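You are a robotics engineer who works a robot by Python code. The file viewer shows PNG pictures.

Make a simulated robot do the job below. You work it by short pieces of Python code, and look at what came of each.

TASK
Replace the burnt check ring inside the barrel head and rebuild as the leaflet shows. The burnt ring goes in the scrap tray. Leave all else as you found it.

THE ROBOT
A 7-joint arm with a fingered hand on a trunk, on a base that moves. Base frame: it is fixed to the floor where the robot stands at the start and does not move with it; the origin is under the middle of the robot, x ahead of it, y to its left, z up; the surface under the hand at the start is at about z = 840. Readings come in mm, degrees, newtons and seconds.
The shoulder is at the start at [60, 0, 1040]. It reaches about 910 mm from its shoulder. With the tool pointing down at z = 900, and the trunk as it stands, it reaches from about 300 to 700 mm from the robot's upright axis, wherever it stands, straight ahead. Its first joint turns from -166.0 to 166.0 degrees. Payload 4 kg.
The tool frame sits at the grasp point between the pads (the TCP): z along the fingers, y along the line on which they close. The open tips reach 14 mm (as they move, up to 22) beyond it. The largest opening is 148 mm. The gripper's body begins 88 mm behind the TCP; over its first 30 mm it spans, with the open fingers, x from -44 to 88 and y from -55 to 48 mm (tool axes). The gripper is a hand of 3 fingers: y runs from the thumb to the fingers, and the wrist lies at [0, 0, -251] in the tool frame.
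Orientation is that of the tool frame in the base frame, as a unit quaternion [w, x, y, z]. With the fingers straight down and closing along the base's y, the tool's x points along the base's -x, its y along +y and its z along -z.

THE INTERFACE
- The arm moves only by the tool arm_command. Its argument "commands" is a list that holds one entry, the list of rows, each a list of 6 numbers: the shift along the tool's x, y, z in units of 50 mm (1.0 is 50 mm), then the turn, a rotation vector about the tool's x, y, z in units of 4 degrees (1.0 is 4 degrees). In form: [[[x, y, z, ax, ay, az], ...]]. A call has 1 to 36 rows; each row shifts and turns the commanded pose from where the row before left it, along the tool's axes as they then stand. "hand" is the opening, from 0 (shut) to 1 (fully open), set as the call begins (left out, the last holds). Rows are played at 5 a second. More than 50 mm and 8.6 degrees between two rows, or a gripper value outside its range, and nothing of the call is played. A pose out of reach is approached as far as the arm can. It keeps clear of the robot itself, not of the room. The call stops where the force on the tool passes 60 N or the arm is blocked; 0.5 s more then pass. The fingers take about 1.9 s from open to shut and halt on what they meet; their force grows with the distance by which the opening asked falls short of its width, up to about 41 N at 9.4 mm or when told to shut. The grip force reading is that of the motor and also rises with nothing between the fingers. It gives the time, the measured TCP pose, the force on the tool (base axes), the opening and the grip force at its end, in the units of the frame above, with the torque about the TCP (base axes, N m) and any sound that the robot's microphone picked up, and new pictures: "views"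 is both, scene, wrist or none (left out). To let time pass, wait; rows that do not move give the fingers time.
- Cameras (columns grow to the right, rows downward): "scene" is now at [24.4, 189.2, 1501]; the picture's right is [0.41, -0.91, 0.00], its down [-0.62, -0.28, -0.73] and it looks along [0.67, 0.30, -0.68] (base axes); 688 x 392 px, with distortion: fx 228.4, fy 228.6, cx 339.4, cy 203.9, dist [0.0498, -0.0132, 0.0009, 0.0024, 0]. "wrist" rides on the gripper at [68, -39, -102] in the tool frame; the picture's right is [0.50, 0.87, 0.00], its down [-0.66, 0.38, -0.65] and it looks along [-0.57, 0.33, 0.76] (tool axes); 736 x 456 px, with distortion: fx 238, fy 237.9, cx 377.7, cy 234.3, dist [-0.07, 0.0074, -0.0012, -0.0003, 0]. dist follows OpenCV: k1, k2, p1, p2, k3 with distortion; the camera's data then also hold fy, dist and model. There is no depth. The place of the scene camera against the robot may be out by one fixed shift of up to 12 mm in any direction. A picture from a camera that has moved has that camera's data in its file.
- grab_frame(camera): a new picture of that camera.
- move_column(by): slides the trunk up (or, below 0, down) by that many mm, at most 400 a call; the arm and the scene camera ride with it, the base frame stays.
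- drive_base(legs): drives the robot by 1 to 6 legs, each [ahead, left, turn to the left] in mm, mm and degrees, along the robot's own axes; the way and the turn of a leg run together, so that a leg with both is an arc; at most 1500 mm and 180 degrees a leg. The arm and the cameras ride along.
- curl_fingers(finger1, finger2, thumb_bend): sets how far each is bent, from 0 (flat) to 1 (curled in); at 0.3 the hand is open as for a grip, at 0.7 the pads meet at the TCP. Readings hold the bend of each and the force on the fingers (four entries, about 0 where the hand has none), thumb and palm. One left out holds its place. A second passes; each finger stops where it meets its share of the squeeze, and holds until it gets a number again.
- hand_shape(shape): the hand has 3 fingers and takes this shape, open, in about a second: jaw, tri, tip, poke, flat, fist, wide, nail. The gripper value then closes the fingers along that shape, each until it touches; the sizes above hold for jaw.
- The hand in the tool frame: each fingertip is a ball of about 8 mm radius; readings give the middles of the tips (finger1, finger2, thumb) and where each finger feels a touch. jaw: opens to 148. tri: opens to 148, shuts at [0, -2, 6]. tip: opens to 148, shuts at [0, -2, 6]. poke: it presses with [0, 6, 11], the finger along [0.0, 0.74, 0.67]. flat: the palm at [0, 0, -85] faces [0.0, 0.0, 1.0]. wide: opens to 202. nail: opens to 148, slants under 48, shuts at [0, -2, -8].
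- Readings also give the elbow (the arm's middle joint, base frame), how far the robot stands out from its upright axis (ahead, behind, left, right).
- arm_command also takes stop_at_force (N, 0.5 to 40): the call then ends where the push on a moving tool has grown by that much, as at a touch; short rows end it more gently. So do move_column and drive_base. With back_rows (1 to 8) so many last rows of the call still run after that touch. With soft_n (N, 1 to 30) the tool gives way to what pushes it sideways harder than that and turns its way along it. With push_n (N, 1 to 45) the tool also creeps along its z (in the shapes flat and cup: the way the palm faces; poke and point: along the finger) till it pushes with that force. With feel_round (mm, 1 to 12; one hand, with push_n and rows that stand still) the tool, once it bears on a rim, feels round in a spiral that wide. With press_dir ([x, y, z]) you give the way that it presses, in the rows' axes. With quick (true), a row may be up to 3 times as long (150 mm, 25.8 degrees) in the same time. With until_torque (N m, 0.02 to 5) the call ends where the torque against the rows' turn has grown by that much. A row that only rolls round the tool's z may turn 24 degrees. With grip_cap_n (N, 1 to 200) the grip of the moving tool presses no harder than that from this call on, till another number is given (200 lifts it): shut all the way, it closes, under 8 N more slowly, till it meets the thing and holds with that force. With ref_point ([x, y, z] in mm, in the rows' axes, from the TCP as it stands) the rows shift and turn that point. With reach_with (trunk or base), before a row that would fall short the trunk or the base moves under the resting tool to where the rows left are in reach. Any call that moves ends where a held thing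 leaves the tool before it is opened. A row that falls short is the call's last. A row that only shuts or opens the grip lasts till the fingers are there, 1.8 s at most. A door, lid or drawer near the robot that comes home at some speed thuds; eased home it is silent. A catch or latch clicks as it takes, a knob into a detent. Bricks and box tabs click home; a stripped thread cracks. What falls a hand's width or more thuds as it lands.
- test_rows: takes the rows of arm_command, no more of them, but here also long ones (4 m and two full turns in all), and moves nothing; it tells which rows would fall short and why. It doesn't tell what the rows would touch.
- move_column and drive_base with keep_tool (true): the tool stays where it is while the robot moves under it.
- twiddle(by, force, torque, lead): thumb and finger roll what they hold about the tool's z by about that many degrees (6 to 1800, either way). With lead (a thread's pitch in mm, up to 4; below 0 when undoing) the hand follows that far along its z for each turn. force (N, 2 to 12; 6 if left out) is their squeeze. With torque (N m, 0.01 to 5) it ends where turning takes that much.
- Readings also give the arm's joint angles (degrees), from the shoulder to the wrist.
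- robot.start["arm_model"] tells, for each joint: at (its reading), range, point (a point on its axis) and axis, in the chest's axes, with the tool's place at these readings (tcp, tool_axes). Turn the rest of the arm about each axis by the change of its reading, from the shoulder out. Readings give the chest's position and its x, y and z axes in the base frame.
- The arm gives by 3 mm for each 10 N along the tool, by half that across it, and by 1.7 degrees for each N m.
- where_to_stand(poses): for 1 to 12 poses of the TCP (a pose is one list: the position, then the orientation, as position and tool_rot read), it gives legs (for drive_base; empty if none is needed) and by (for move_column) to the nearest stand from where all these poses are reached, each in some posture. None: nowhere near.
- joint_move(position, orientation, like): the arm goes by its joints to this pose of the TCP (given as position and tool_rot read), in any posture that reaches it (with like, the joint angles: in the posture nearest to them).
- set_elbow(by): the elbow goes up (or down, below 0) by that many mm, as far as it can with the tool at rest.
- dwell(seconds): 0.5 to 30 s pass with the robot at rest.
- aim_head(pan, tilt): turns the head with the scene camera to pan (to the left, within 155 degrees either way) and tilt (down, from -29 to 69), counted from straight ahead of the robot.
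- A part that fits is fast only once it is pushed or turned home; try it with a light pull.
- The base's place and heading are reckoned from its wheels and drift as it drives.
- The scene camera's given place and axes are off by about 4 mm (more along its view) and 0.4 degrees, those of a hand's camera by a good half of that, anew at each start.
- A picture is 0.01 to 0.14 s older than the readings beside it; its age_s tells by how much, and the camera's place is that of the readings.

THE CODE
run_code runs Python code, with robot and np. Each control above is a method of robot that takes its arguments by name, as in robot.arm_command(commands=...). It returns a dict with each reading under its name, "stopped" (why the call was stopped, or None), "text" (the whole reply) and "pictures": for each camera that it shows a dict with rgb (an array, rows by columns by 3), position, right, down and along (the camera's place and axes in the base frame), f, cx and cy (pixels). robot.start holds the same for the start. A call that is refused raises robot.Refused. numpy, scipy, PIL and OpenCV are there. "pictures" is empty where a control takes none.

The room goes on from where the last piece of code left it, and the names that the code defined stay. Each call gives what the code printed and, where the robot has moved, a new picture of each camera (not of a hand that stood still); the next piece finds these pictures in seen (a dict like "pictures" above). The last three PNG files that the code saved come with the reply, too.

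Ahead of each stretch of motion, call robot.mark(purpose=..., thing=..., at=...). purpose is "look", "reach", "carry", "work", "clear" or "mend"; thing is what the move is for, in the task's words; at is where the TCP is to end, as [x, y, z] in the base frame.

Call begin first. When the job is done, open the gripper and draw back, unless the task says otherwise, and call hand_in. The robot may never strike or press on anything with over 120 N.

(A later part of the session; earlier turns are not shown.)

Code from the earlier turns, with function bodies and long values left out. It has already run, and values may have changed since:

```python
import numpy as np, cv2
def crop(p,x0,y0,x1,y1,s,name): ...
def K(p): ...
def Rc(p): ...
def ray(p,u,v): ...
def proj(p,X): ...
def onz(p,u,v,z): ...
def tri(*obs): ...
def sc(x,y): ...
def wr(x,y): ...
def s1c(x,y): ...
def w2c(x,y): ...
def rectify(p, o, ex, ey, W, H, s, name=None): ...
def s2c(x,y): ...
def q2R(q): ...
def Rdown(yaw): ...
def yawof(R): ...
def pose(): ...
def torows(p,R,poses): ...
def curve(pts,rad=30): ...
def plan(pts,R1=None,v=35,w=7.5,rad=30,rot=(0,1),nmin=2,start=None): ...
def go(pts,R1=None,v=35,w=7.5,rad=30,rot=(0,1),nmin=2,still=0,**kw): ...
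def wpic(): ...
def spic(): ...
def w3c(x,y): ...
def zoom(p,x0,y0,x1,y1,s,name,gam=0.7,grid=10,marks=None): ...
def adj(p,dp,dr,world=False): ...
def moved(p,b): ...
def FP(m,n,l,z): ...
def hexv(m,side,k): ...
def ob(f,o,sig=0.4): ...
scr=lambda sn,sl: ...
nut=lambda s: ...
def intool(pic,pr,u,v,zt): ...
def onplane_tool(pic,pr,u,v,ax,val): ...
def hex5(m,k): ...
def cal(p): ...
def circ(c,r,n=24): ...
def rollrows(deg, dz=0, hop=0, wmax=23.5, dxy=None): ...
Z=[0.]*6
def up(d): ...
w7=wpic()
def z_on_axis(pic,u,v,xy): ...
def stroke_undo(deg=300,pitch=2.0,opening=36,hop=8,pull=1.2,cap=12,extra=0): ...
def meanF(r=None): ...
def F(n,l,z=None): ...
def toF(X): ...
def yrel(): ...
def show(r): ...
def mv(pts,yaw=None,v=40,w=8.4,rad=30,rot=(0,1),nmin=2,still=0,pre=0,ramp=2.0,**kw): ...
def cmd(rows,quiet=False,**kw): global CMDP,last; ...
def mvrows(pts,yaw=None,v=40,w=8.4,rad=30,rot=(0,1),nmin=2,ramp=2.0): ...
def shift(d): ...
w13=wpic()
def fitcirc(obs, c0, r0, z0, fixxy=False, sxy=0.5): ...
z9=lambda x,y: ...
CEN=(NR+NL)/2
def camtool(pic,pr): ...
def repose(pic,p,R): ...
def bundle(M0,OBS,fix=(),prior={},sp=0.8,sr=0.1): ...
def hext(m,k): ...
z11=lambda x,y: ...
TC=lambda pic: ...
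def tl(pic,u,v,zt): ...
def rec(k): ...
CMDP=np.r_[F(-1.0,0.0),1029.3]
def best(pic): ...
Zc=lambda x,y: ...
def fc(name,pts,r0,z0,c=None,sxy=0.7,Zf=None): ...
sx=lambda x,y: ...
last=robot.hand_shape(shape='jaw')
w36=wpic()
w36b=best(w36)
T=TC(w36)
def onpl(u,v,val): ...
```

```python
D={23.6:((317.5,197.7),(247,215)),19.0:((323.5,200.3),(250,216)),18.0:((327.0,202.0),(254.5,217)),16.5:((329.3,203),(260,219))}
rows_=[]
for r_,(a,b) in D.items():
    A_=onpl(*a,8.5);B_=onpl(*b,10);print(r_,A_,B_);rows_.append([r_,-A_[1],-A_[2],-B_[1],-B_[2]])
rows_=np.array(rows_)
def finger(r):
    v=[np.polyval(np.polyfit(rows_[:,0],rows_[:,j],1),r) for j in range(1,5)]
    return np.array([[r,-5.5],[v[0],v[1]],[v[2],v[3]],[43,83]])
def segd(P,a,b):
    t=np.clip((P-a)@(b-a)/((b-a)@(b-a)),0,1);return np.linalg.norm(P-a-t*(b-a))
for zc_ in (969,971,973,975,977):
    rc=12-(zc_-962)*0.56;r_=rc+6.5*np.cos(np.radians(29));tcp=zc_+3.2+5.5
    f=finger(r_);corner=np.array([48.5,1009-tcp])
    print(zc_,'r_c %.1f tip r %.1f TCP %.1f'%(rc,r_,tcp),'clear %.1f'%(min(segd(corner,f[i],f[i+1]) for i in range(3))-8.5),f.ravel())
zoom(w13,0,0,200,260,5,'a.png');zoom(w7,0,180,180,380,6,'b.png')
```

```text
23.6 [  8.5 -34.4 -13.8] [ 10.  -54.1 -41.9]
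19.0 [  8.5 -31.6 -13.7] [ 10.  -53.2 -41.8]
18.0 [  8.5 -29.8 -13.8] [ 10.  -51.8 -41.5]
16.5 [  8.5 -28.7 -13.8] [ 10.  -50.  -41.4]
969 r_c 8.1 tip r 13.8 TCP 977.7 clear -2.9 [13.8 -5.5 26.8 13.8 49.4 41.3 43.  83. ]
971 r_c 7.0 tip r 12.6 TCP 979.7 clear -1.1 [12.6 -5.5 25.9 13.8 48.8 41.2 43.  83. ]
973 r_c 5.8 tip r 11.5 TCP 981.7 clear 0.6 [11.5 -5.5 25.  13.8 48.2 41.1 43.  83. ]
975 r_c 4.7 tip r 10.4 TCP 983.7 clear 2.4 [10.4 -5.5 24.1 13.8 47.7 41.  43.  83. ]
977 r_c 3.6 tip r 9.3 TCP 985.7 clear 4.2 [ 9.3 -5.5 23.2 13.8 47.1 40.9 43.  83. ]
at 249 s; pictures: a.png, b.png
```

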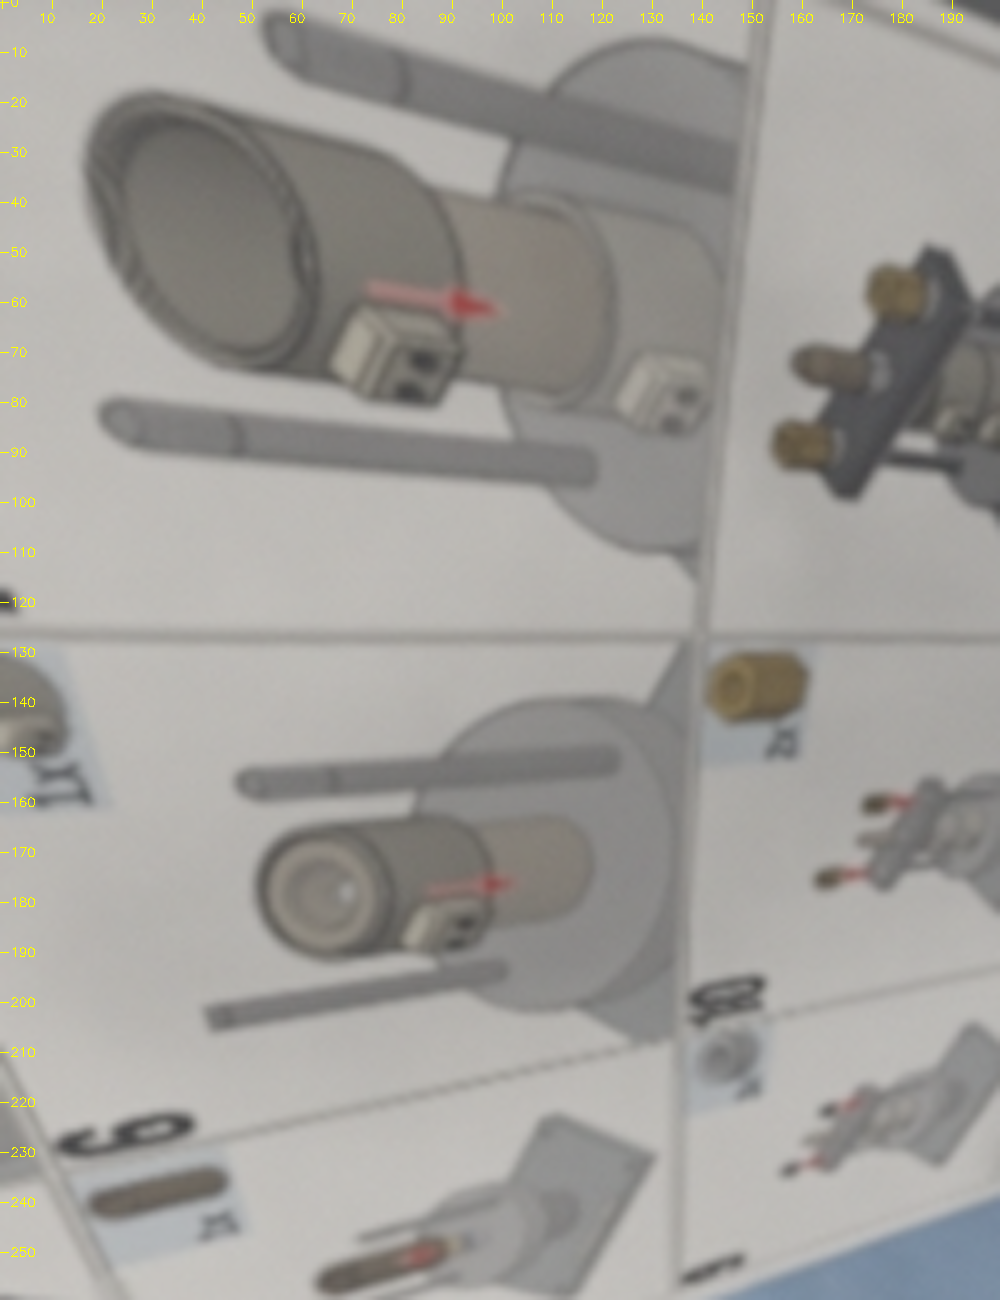

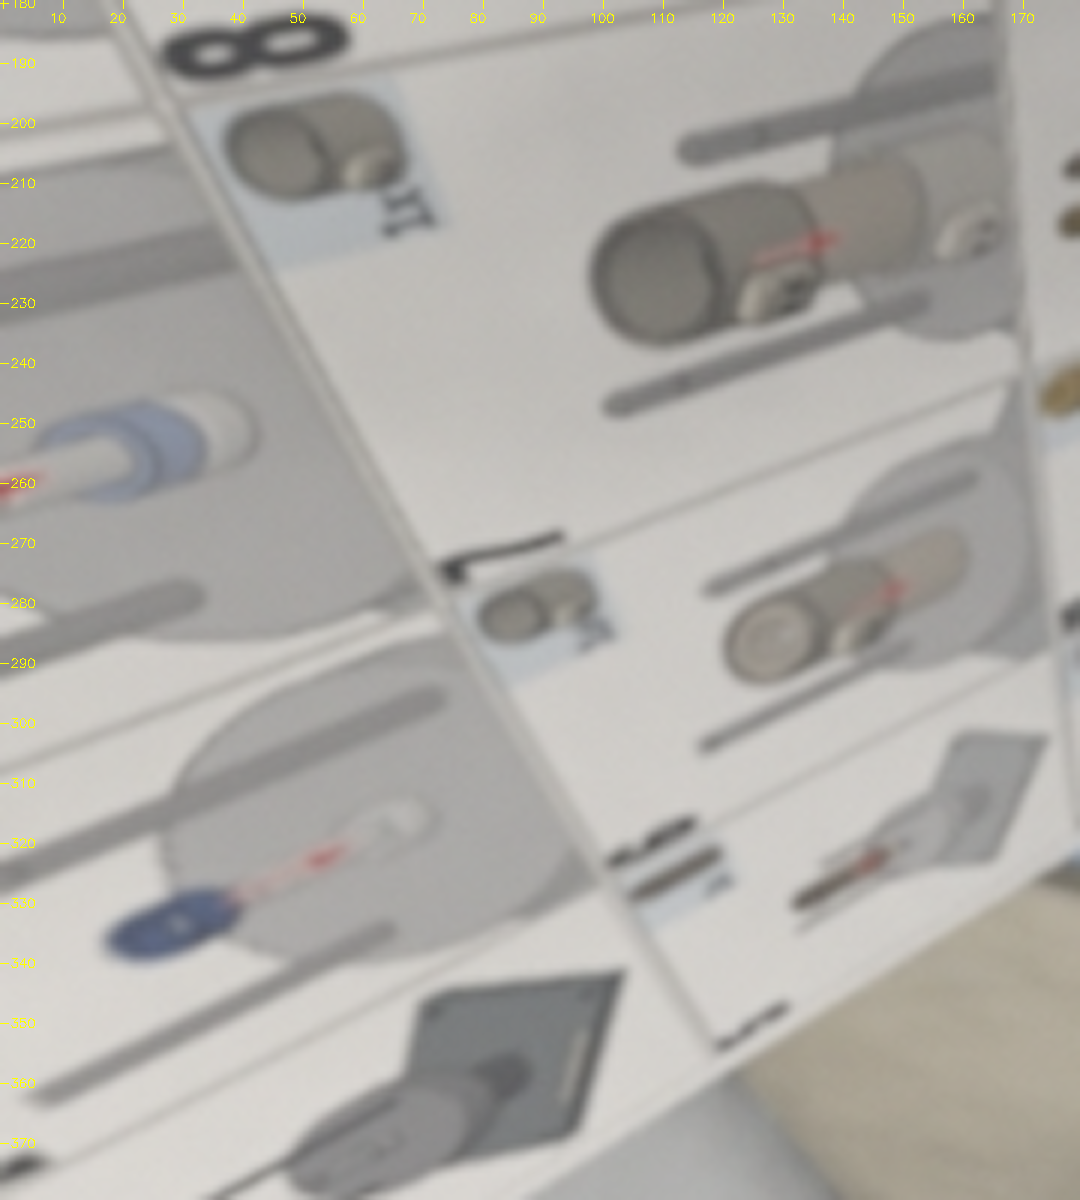

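```python
robot.mark(purpose="reach",thing="tip",at=[*CEN,984])
mv([F(0,-0.3,1004.6)],yaw=-37,nmin=1) if False else None
cmd(rollrows(-210-yrel(),dz=-6),hand=22/148)
mv([F(0,0,984)],yaw=-210,v=7)
cmd([Z,Z],hand=0,grip_cap_n=10);print(last['fingertips'],last['finger forces'])
w37=wpic();zc=zoom(w37,310,130,440,280,8,'a.png');zoom(spic(),285,115,375,205,12,'c.png')
```

```text
t 251.5 pos [528.3, 239.9, 998.4] F-frame [1.4 1.2] yaw -210.2 tilt [-0.2, 0.1] F [-0.7, -0.4, 0.6] T [-0.01, -0.03, -0.01] w 21.1 gf 0.0 stop None
      cmd [  0.7   0.1 998.6]
t 252.5 pos [528.3, 238.2, 983.6] F-frame [ 0.9 -0.4] yaw -209.9 tilt [-0.2, 0.0] F [-1.3, 0.4, 0.0] T [0.0, 0.02, -0.01] w 21.1 gf 0.0 stop None
      cmd [  0.2  -0.1 983.9]
t 253.9 pos [528.2, 238.0, 983.9] F-frame [ 0.7 -0.5] yaw -209.9 tilt [-0.2, 0.0] F [-0.27, -0.28, 0.89] T [-0.04, 0.02, 0.0] w 5.8 gf 4.8 stop None
    touch: [[4.8, 2.2, 9.8], [-5.9, 1.1, 11.4], [-0.7, -5.5, 9.0]]
      cmd [  0.3  -0.2 983.9]
[[8.5, 5.5, 6.0], [-9.5, 5.1, 6.2], [0.6, -10.8, 4.5]] [3.4, 4.2, 0.0, 0.0, 3.8, 0.0]
at 254 s; pictures: scene, wrist, a.png, c.png
```

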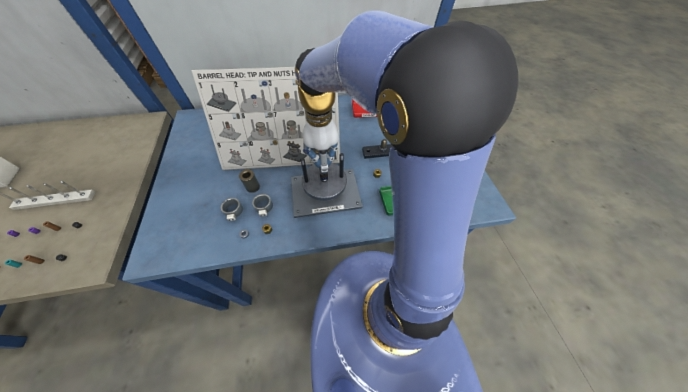

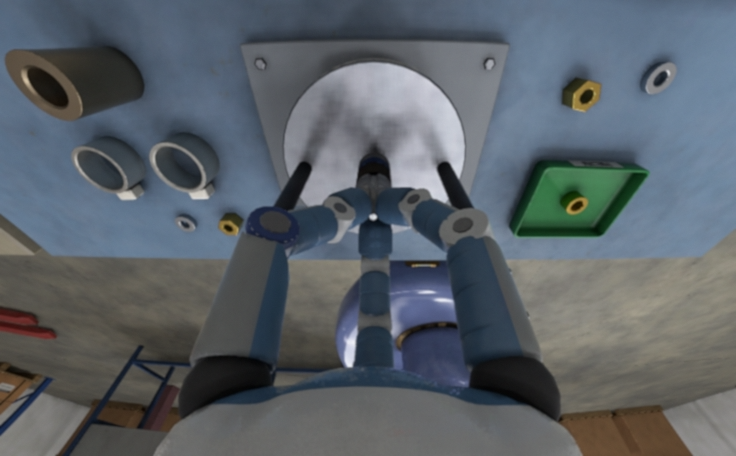

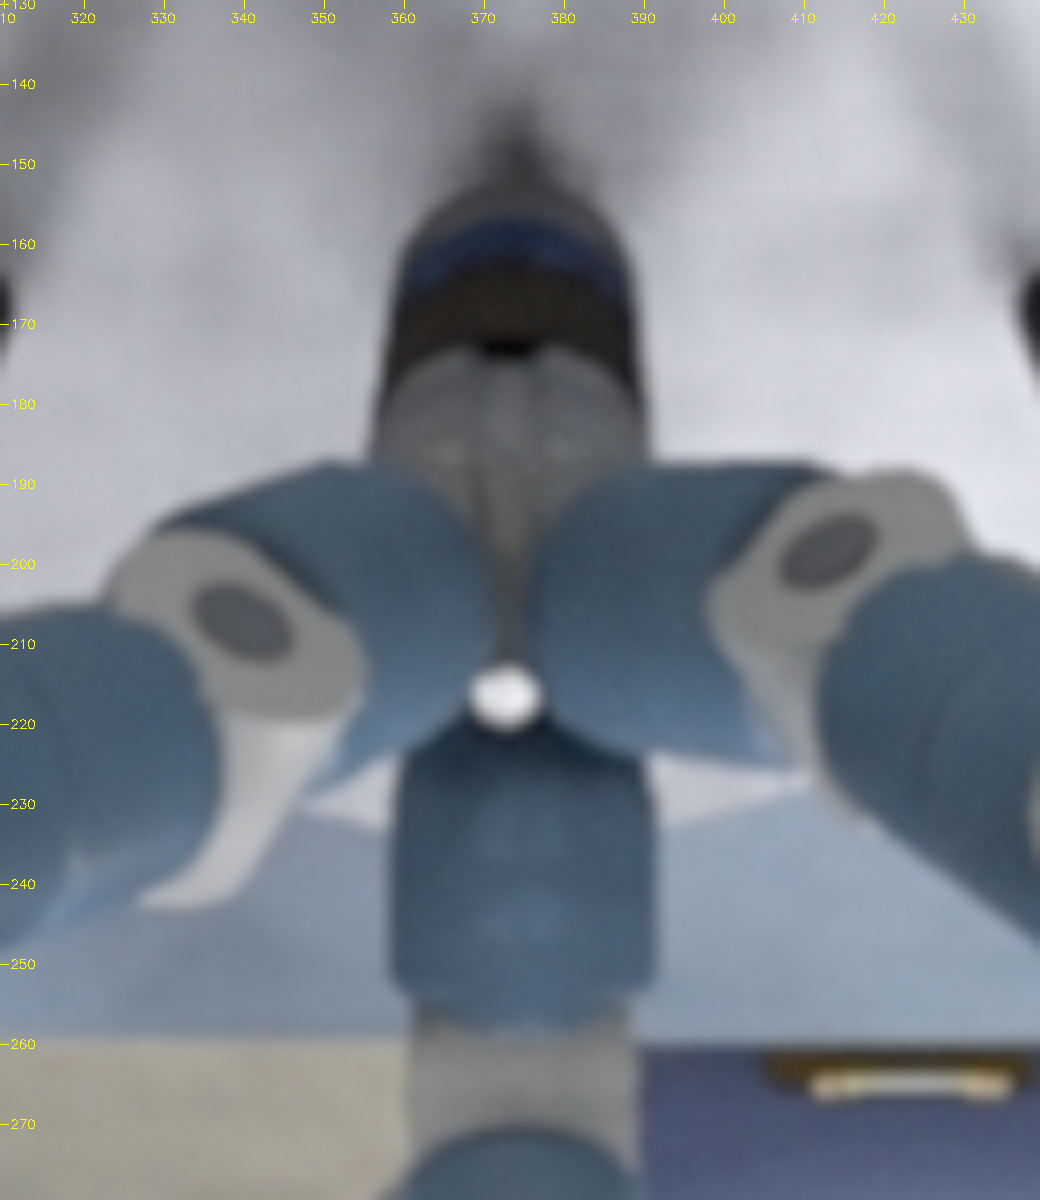

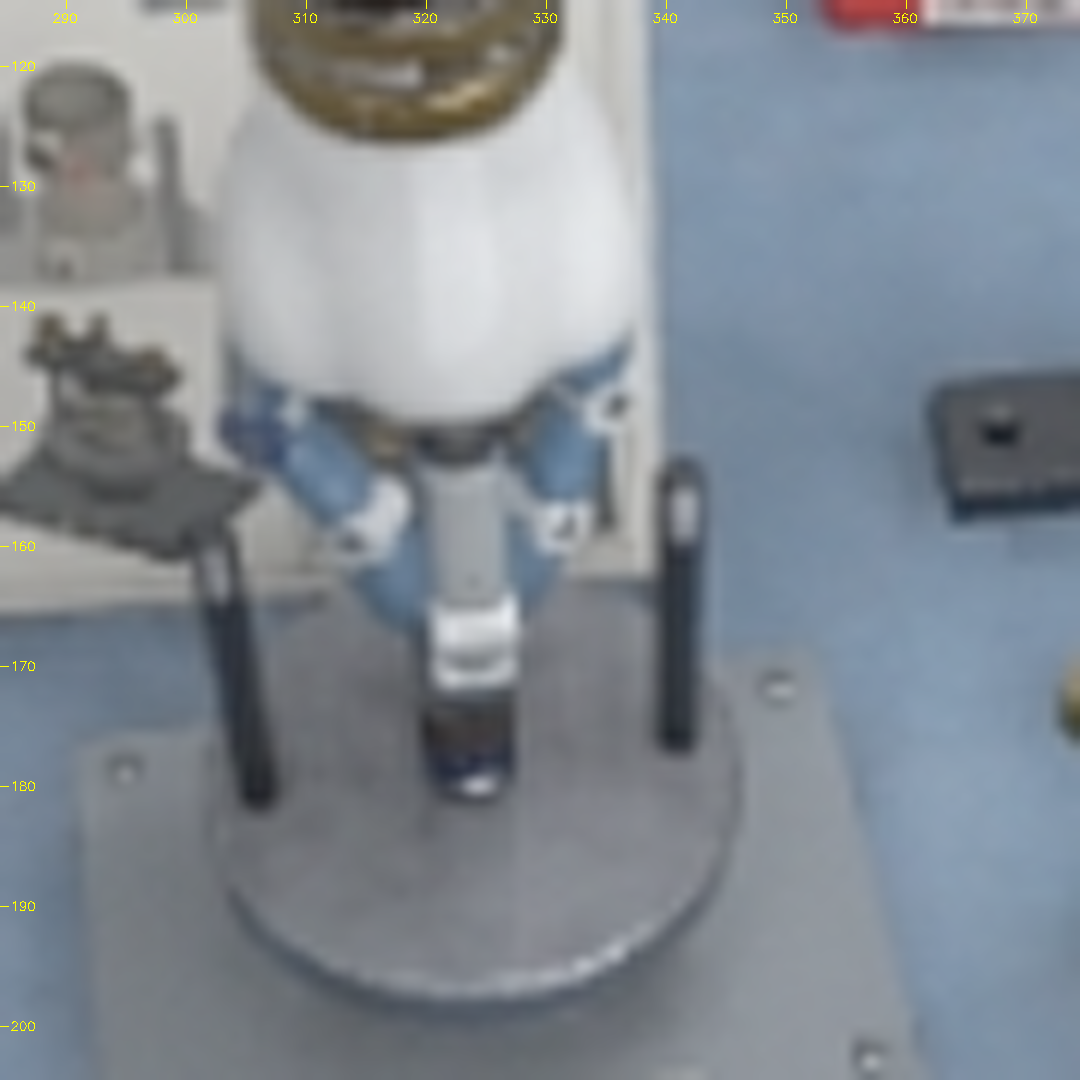

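```python
robot.mark(purpose="work",thing="tip",at=[*CEN,988])
cmd([Z]+[[0,0,0,0,0,-a/4] for a in (2,4,6,6,6,6,6,6,3)],grip_cap_n=16,until_torque=0.3);print(last['fingertips'],last['finger forces'])
w38=wpic();zc=zoom(w38,310,130,440,280,8,'a.png');zoom(spic(),285,115,375,205,12,'c.png')
```

```text
t 256.3 pos [527.4, 237.9, 985.7] F-frame [-0.1 -0.4] yaw -164.9 tilt [0.2, -0.4] F [-0.7, 0.0, 6.5] T [0.01, -0.04, -0.03] w 5.5 gf 5.1 stop None
    touch: [[4.1, 2.0, 9.7], [-3.6, 0.8, 9.4], [0.4, -5.1, 8.3]]
      cmd [  0.3  -0.2 983.9]
[[6.8, 5.4, 5.6], [-8.4, 2.9, 5.3], [0.1, -10.3, 4.6]] [5.4, 4.2, 0.0, 0.0, 4.8, 0.0]
at 256 s; pictures: scene, wrist, a.png, c.png
```

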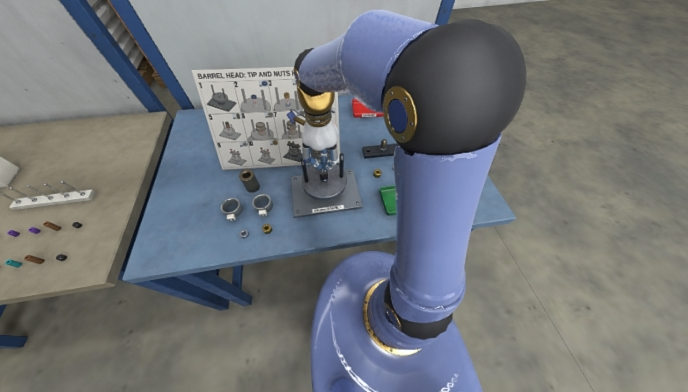

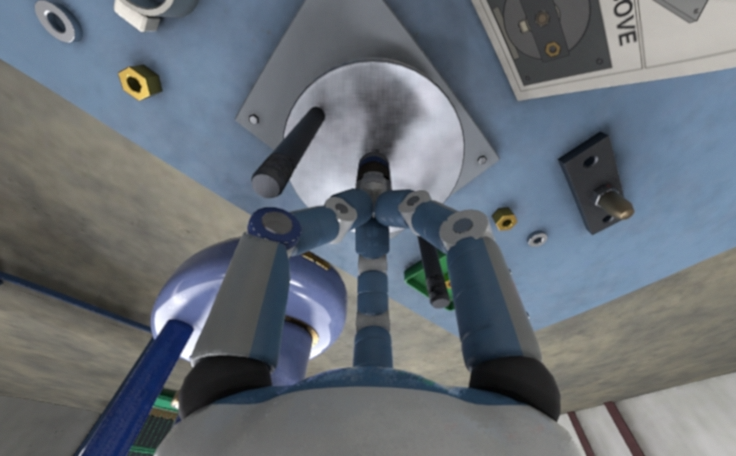

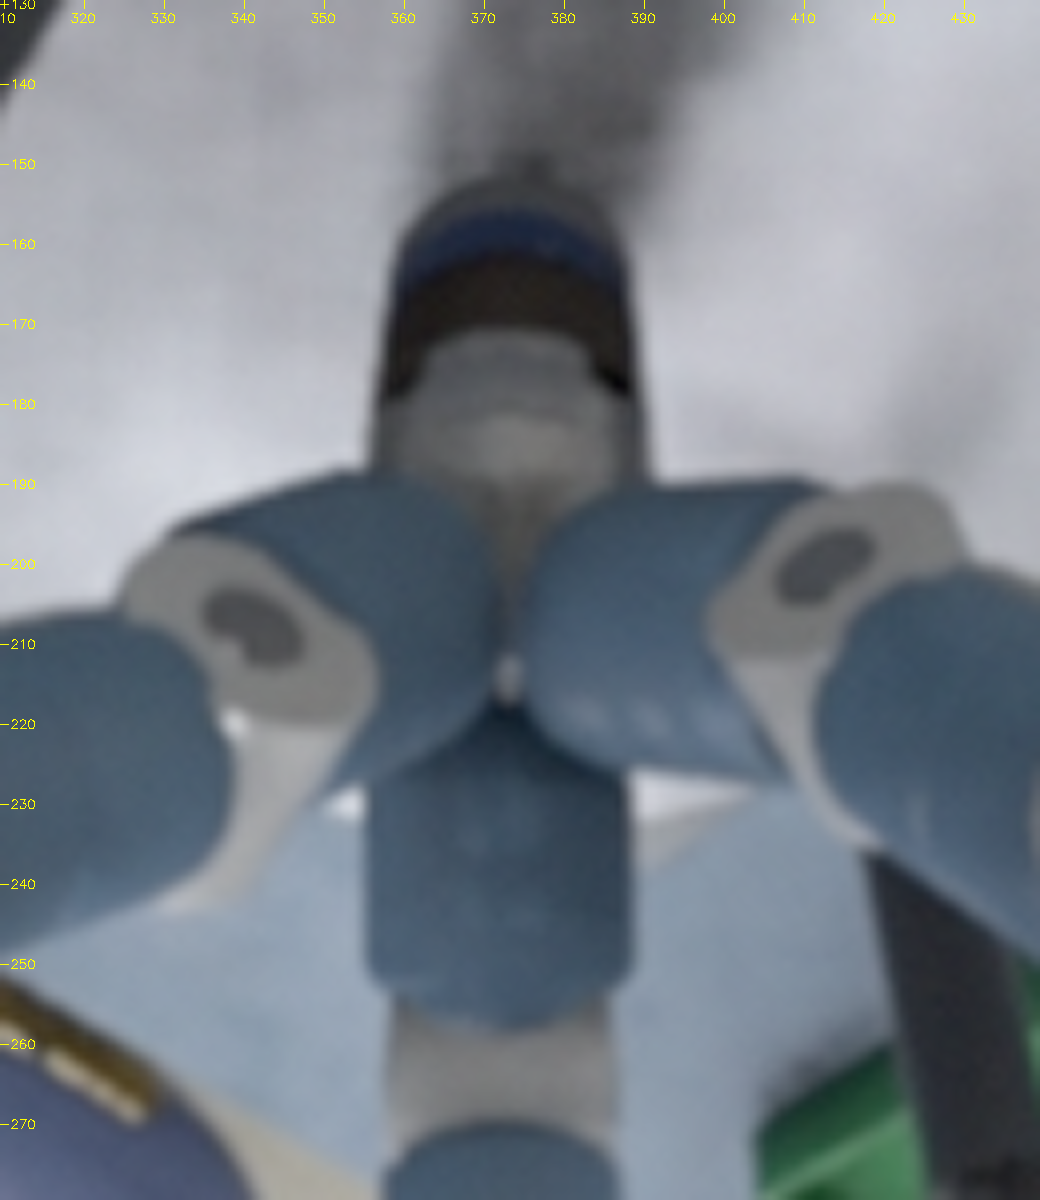

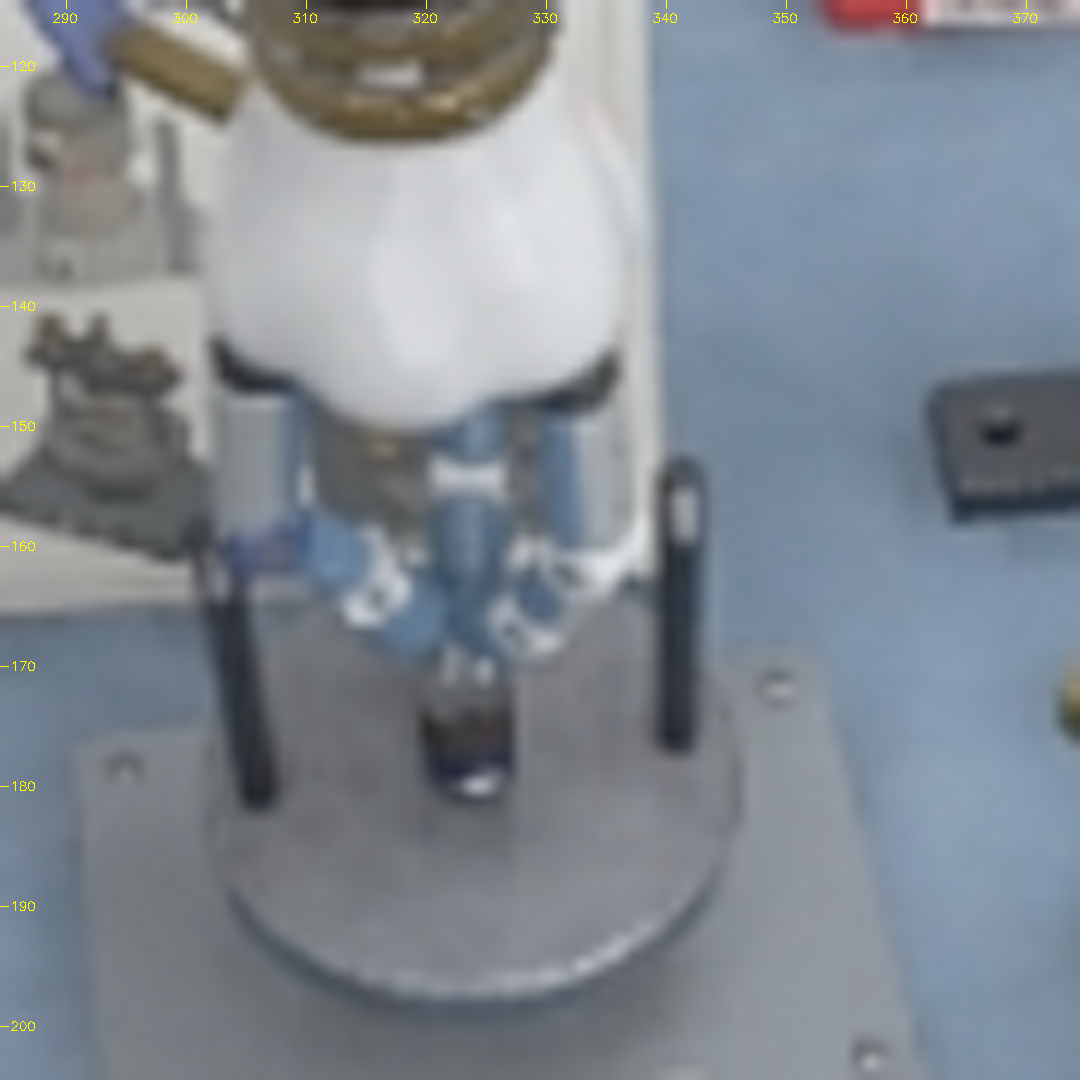

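```python
robot.mark(purpose="work",thing="tip",at=[*CEN,961])
mv([F(0,0,984)],yaw=-160.5,nmin=1,pre=0,still=2,hand=32/148)
mv([F(0,0,961)],yaw=-160.5,v=8)
cmd([Z,Z,Z],hand=0,grip_cap_n=25);print(last['fingertips'],last['finger forces'])
w39=wpic();zc=zoom(w39,310,130,440,280,8,'a.png')
for i in range(4):
    cmd([[0,0,0,0,0,-1.5/4],Z])
w40=wpic();zc=zoom(w40,310,130,440,280,8,'b.png')
```

```text
t 258.2 pos [526.2, 237.8, 983.0] F-frame [-1.2 -0.1] yaw -160.6 tilt [-0.3, 0.1] F [1.1, -0.44, 2.24] T [-0.01, -0.01, 0.03] w 28.2 gf 0.0 stop None
      cmd [  0.   0. 984.]
t 259.5 pos [526.7, 237.3, 961.4] F-frame [-0.9 -0.8] yaw -160.6 tilt [-0.3, 0.0] F [-0.1, 0.3, -0.7] T [0.04, 0.0, 0.02] w 32.7 gf 0.1 stop None
      cmd [ -0.2  -0.2 961.1]
t 261.0 pos [525.7, 237.4, 960.3] F-frame [-1.8 -0.4] yaw -160.6 tilt [-0.3, 0.0] F [0.21, -0.08, 0.18] T [-0.03, -0.01, 0.01] w 20.8 gf 19.8 stop None
    touch: [[10.8, 6.4, 5.4], [-9.9, 5.3, 5.5], [0.2, -11.7, 3.5]]
      cmd [ -0.6  -0.2 960.9]
[[15.5, 8.9, 5.2], [-13.8, 8.9, 4.5], [0.1, -15.3, 5.4]] [15.6, 14.1, 0.0, 0.1, 16.0, 0.0]
t 262.5 pos [526.0, 237.5, 960.2] F-frame [-1.5 -0.4] yaw -158.8 tilt [-0.3, 0.1] F [2.4, -0.2, 0.8] T [0.01, -0.04, -0.05] w 20.7 gf 24.8 stop None
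    touch: [[9.9, 5.9, 4.8], [-10.4, 5.0, 4.4], [0.8, -12.0, 4.0]]
      cmd [ -0.6  -0.2 960.9]
t 263.0 pos [527.6, 237.9, 960.2] F-frame [ 0.1 -0.5] yaw -157.7 tilt [-0.1, 0.1] F [-0.9, -3.4, 0.2] T [0.01, 0.01, -0.03] w 20.7 gf 25.0 stop None
    touch: [[10.3, 6.3, 5.5], [-10.8, 4.5, 4.3], [0.3, -12.4, 4.3]]
      cmd [ -0.6  -0.2 960.9]
t 264.2 pos [527.7, 237.9, 960.3] F-frame [ 0.2 -0.5] yaw -156.1 tilt [0.0, 0.0] F [-0.1, -3.1, -1.6] T [-0.01, -0.01, -0.06] w 20.7 gf 24.8 stop None
    touch: [[9.8, 6.8, 3.9], [-11.5, 5.6, 4.5], [0.1, -11.8, 3.9]]
      cmd [ -0.6  -0.2 960.9]
t 264.7 pos [527.7, 237.9, 960.2] F-frame [ 0.2 -0.5] yaw -154.7 tilt [0.0, -0.1] F [1.5, -1.0, 0.5] T [0.01, 0.01, -0.12] w 20.7 gf 25.1 stop None
    touch: [[10.1, 5.8, 5.4], [-11.2, 5.4, 4.0], [0.3, -12.1, 4.2]]
      cmd [ -0.6  -0.2 960.9]
at 265 s; pictures: scene, wrist, a.png, b.png
```

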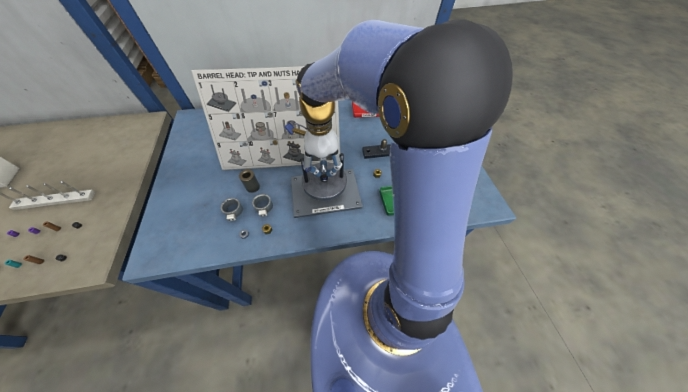

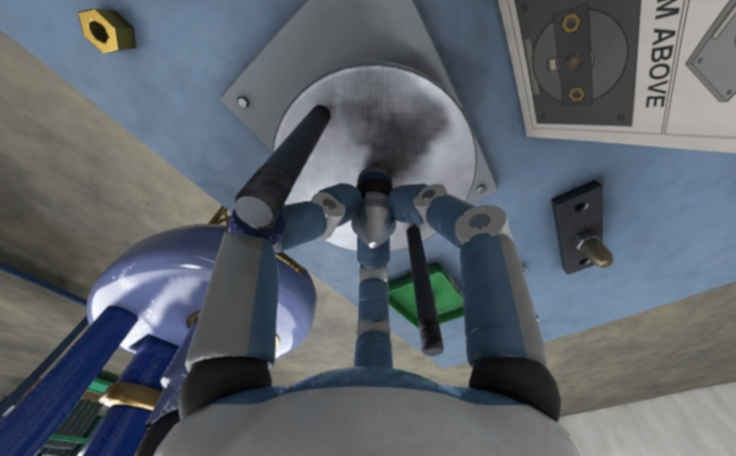

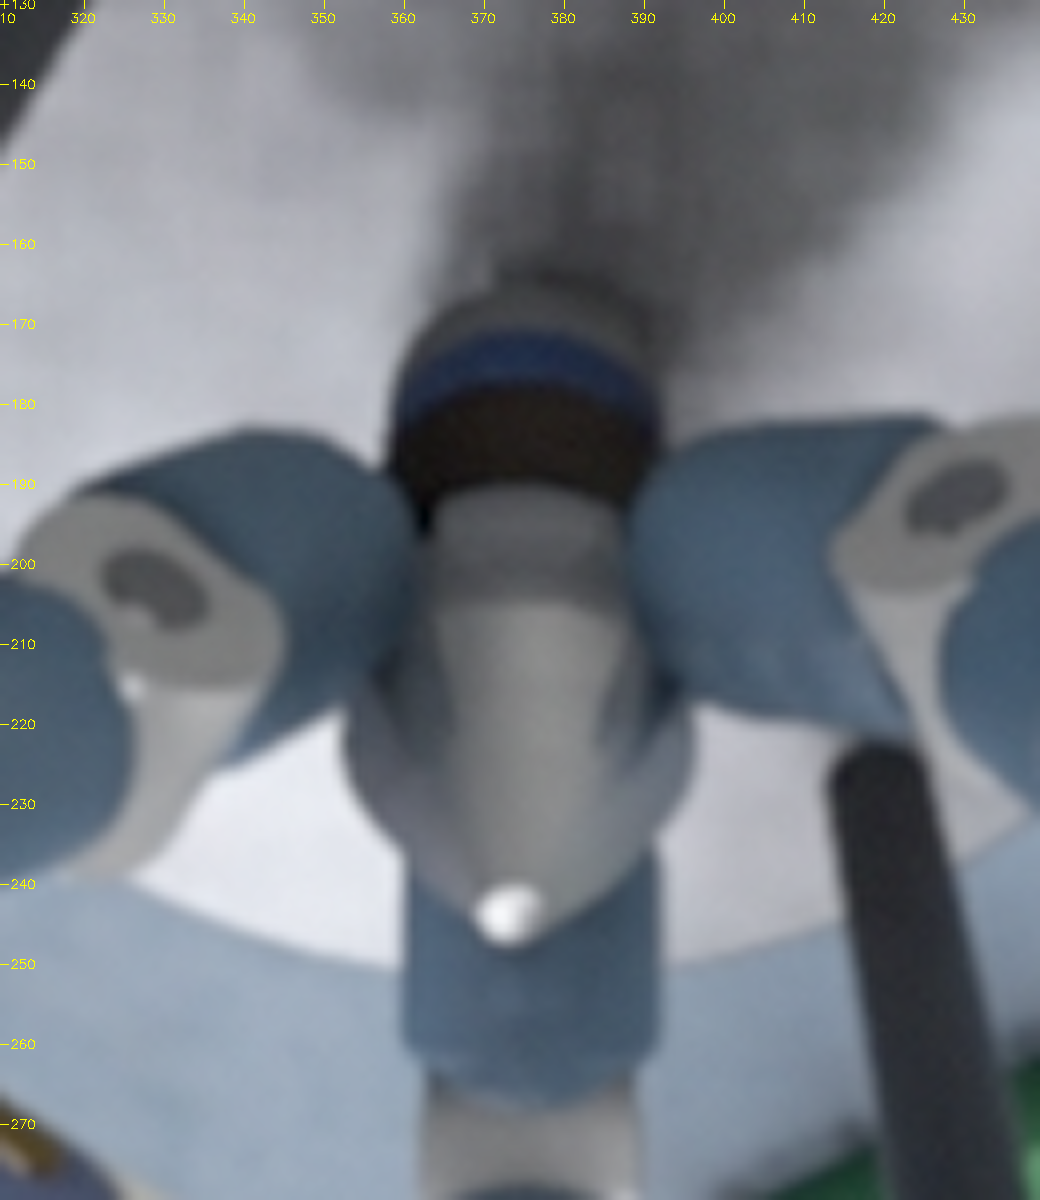

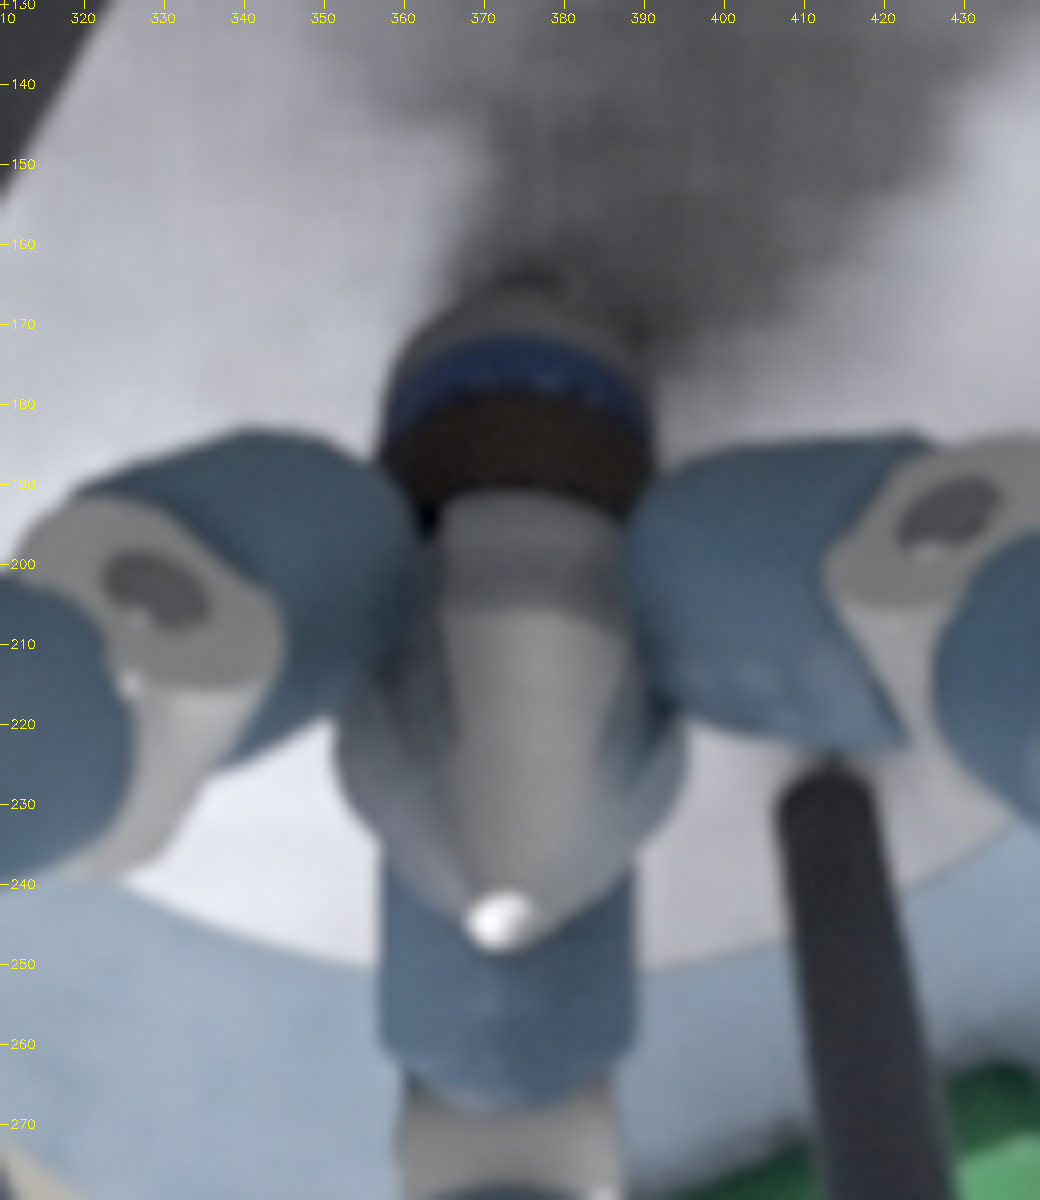

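```python
for i in range(3):
    cmd([[0,0,0,0,0,-2.6/4]]*2+[Z],until_torque=0.6)
    if last['stopped']: break
print(last['fingertips'],last['finger forces'])
w41=wpic();zc=zoom(w41,310,130,440,280,8,'b.png')
```

```text
t 265.8 pos [528.0, 238.1, 960.3] F-frame [ 0.6 -0.4] yaw -149.8 tilt [-0.1, -0.0] F [3.7, -0.5, -2.1] T [0.03, -0.03, -0.24] w 20.8 gf 24.9 stop None
    touch: [[9.0, 5.4, 4.1], [-11.6, 4.4, 3.8], [-1.2, -11.6, 3.9]]
      cmd [ -0.6  -0.2 960.9]
t 266.9 pos [527.9, 238.1, 960.3] F-frame [ 0.5 -0.4] yaw -144.6 tilt [0.1, -0.1] F [2.7, -1.8, -2.6] T [0.0, -0.07, -0.24] w 20.8 gf 25.0 stop None
    touch: [[9.3, 6.2, 4.3], [-11.7, 4.9, 3.8], [0.0, -12.0, 3.4]]
      cmd [ -0.6  -0.2 960.9]
t 268.0 pos [527.2, 235.5, 960.9] F-frame [-1.  -2.6] yaw -139.0 tilt [-0.1, -0.2] F [-1.0, -8.3, -0.6] T [0.01, -0.01, 0.04] w 20.1 gf 25.7 stop None
    touch: [[13.4, 2.0, 4.8], [-6.2, 8.4, 2.9], [0.4, -12.8, 3.9]]
      cmd [ -0.6  -0.2 960.9]
[[18.2, 3.9, 4.8], [-9.7, 12.2, 4.0], [0.1, -15.3, 5.4]] [24.8, 18.1, 0.0, 0.0, 28.0, 0.0]
at 268 s; pictures: scene, wrist, b.png
```

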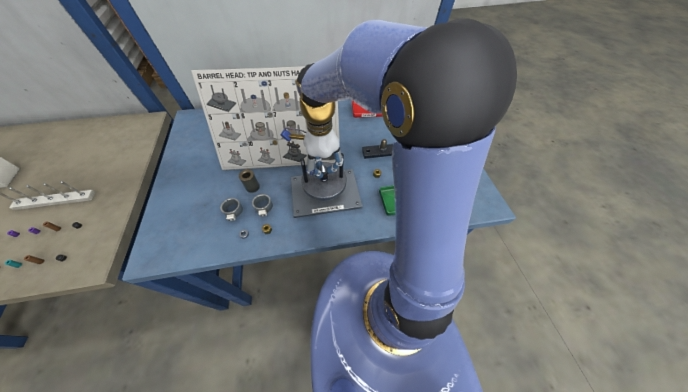

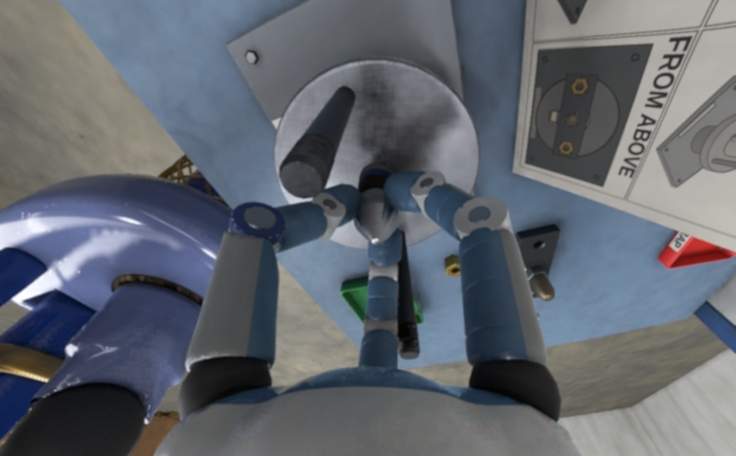

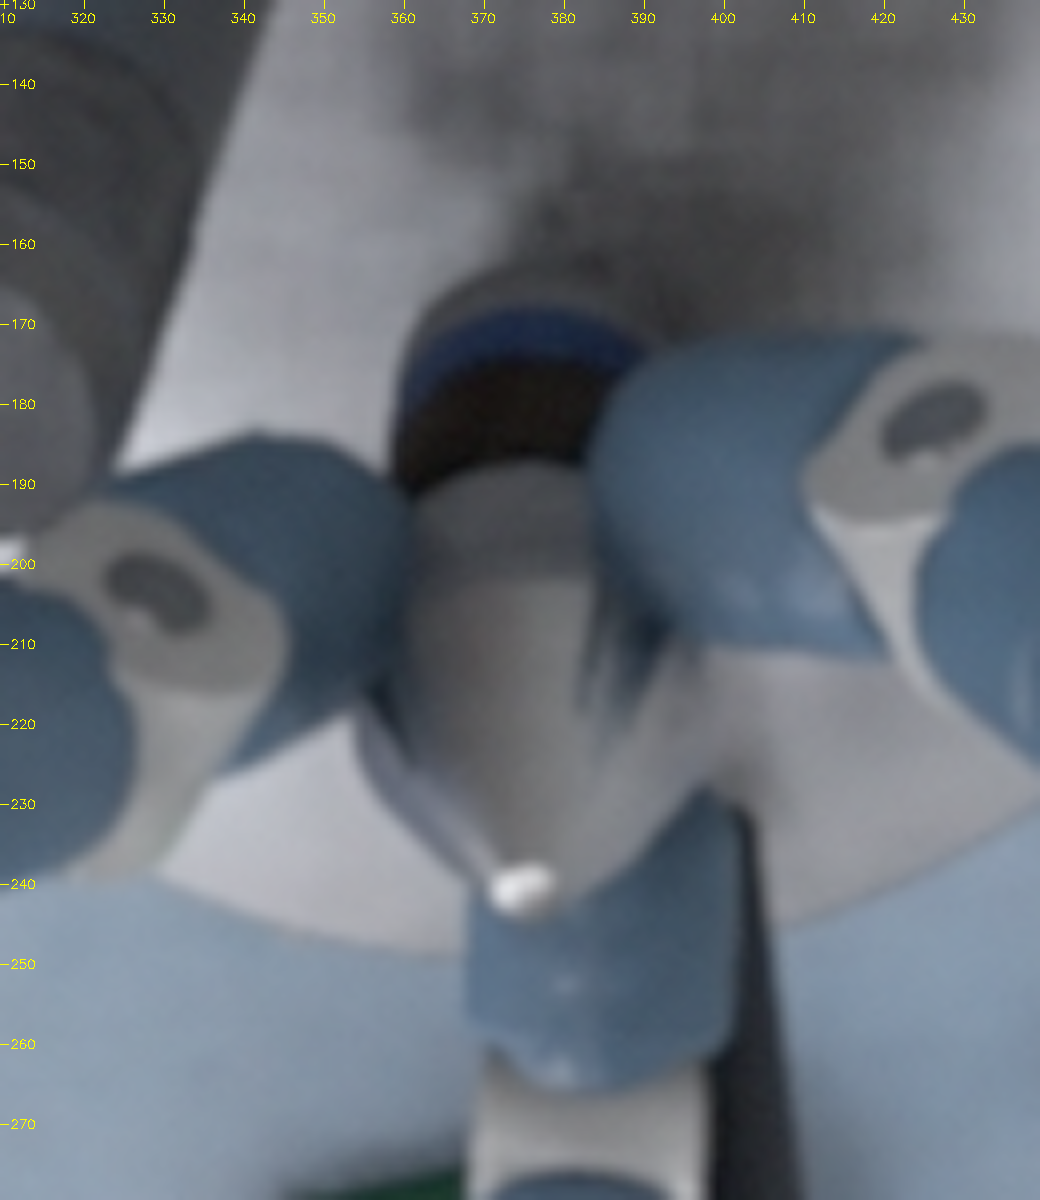

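```python
robot.mark(purpose="work",thing="tip",at=[*CEN,984])
mv([F(0,0,961)],yaw=-146,nmin=2,still=1,hand=31/148)
mv([F(0,0,997)],yaw=-150,v=16)
cmd(rollrows(-210-yrel(),dz=-2),hand=20/148)
w42=wpic();zc=zoom(w42,330,130,420,240,9,'a.png')
mv([F(0,0,982.5)],yaw=-210,v=8)
cmd([Z,Z],hand=0,grip_cap_n=12);print(last['fingertips'],last['finger forces'])
w43=wpic();zc=zoom(w43,330,130,420,240,9,'b.png')
cmd([[0,0,0,0,0,-a/4] for a in (3,7,10,10,10,10,7,3)],until_torque=0.3);print(last['fingertips'],last['finger forces'])
w44=wpic();zc=zoom(w44,330,130,420,240,9,'c.png')
```

```text
t 270.6 pos [527.3, 239.0, 961.8] F-frame [0.2 0.7] yaw -146.0 tilt [-0.0, 0.4] F [-0.5, -0.8, 0.8] T [0.0, 0.0, 0.0] w 29.8 gf 0.1 stop None
    touch: [-, [-9.9, 8.4, 4.6], -]
      cmd [  0.    0.2 961.2]
t 271.9 pos [526.3, 239.2, 997.6] F-frame [-0.7  1.2] yaw -150.0 tilt [0.2, 0.1] F [-0.4, 0.1, -0.6] T [0.0, 0.02, -0.05] w 29.8 gf 0.1 stop None
      cmd [ -0.2   0.3 997.1]
t 273.2 pos [527.6, 238.1, 994.8] F-frame [ 0.2 -0.3] yaw -210.2 tilt [-0.0, -0.1] F [0.4, -0.1, 0.0] T [0.02, 0.0, -0.01] w 20.3 gf 0.0 stop None
      cmd [ -0.1   0.2 995.1]
t 273.8 pos [526.6, 238.2, 983.3] F-frame [-0.7  0.1] yaw -209.9 tilt [0.1, -0.1] F [-0.7, -0.9, 0.4] T [-0.02, 0.01, 0.0] w 20.3 gf 0.1 stop None
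      cmd [ -0.2   0.  982.7]
t 275.0 pos [526.6, 238.1, 983.5] F-frame [-0.8  0. ] yaw -209.9 tilt [0.1, -0.1] F [0.03, 0.09, 0.92] T [-0.02, -0.01, 0.01] w 5.0 gf 5.4 stop None
    touch: [[5.7, 3.3, 10.5], [-5.4, 3.0, 10.0], [1.0, -6.2, 9.0]]
      cmd [ -0.3   0.  982.9]
[[9.0, 5.2, 6.2], [-9.3, 5.0, 5.4], [0.0, -10.7, 6.3]] [5.9, 3.6, 0.1, 0.0, 4.4, 0.0]
t 276.9 pos [528.0, 238.5, 984.5] F-frame [ 0.7 -0. ] yaw -150.0 tilt [0.6, -0.1] F [0.5, -3.4, 3.7] T [-0.04, -0.02, -0.02] w 4.7 gf 5.1 stop None
    touch: [[4.1, 3.5, 10.1], [-5.3, 2.2, 10.1], [-0.8, -4.6, 8.7]]
      cmd [ -0.3   0.  982.9]
[[8.3, 5.1, 6.2], [-8.6, 3.3, 6.1], [0.1, -9.7, 6.0]] [5.2, 4.8, 0.0, 0.1, 3.8, 0.0]
at 277 s; pictures: scene, wrist, a.png, b.png, c.png
```

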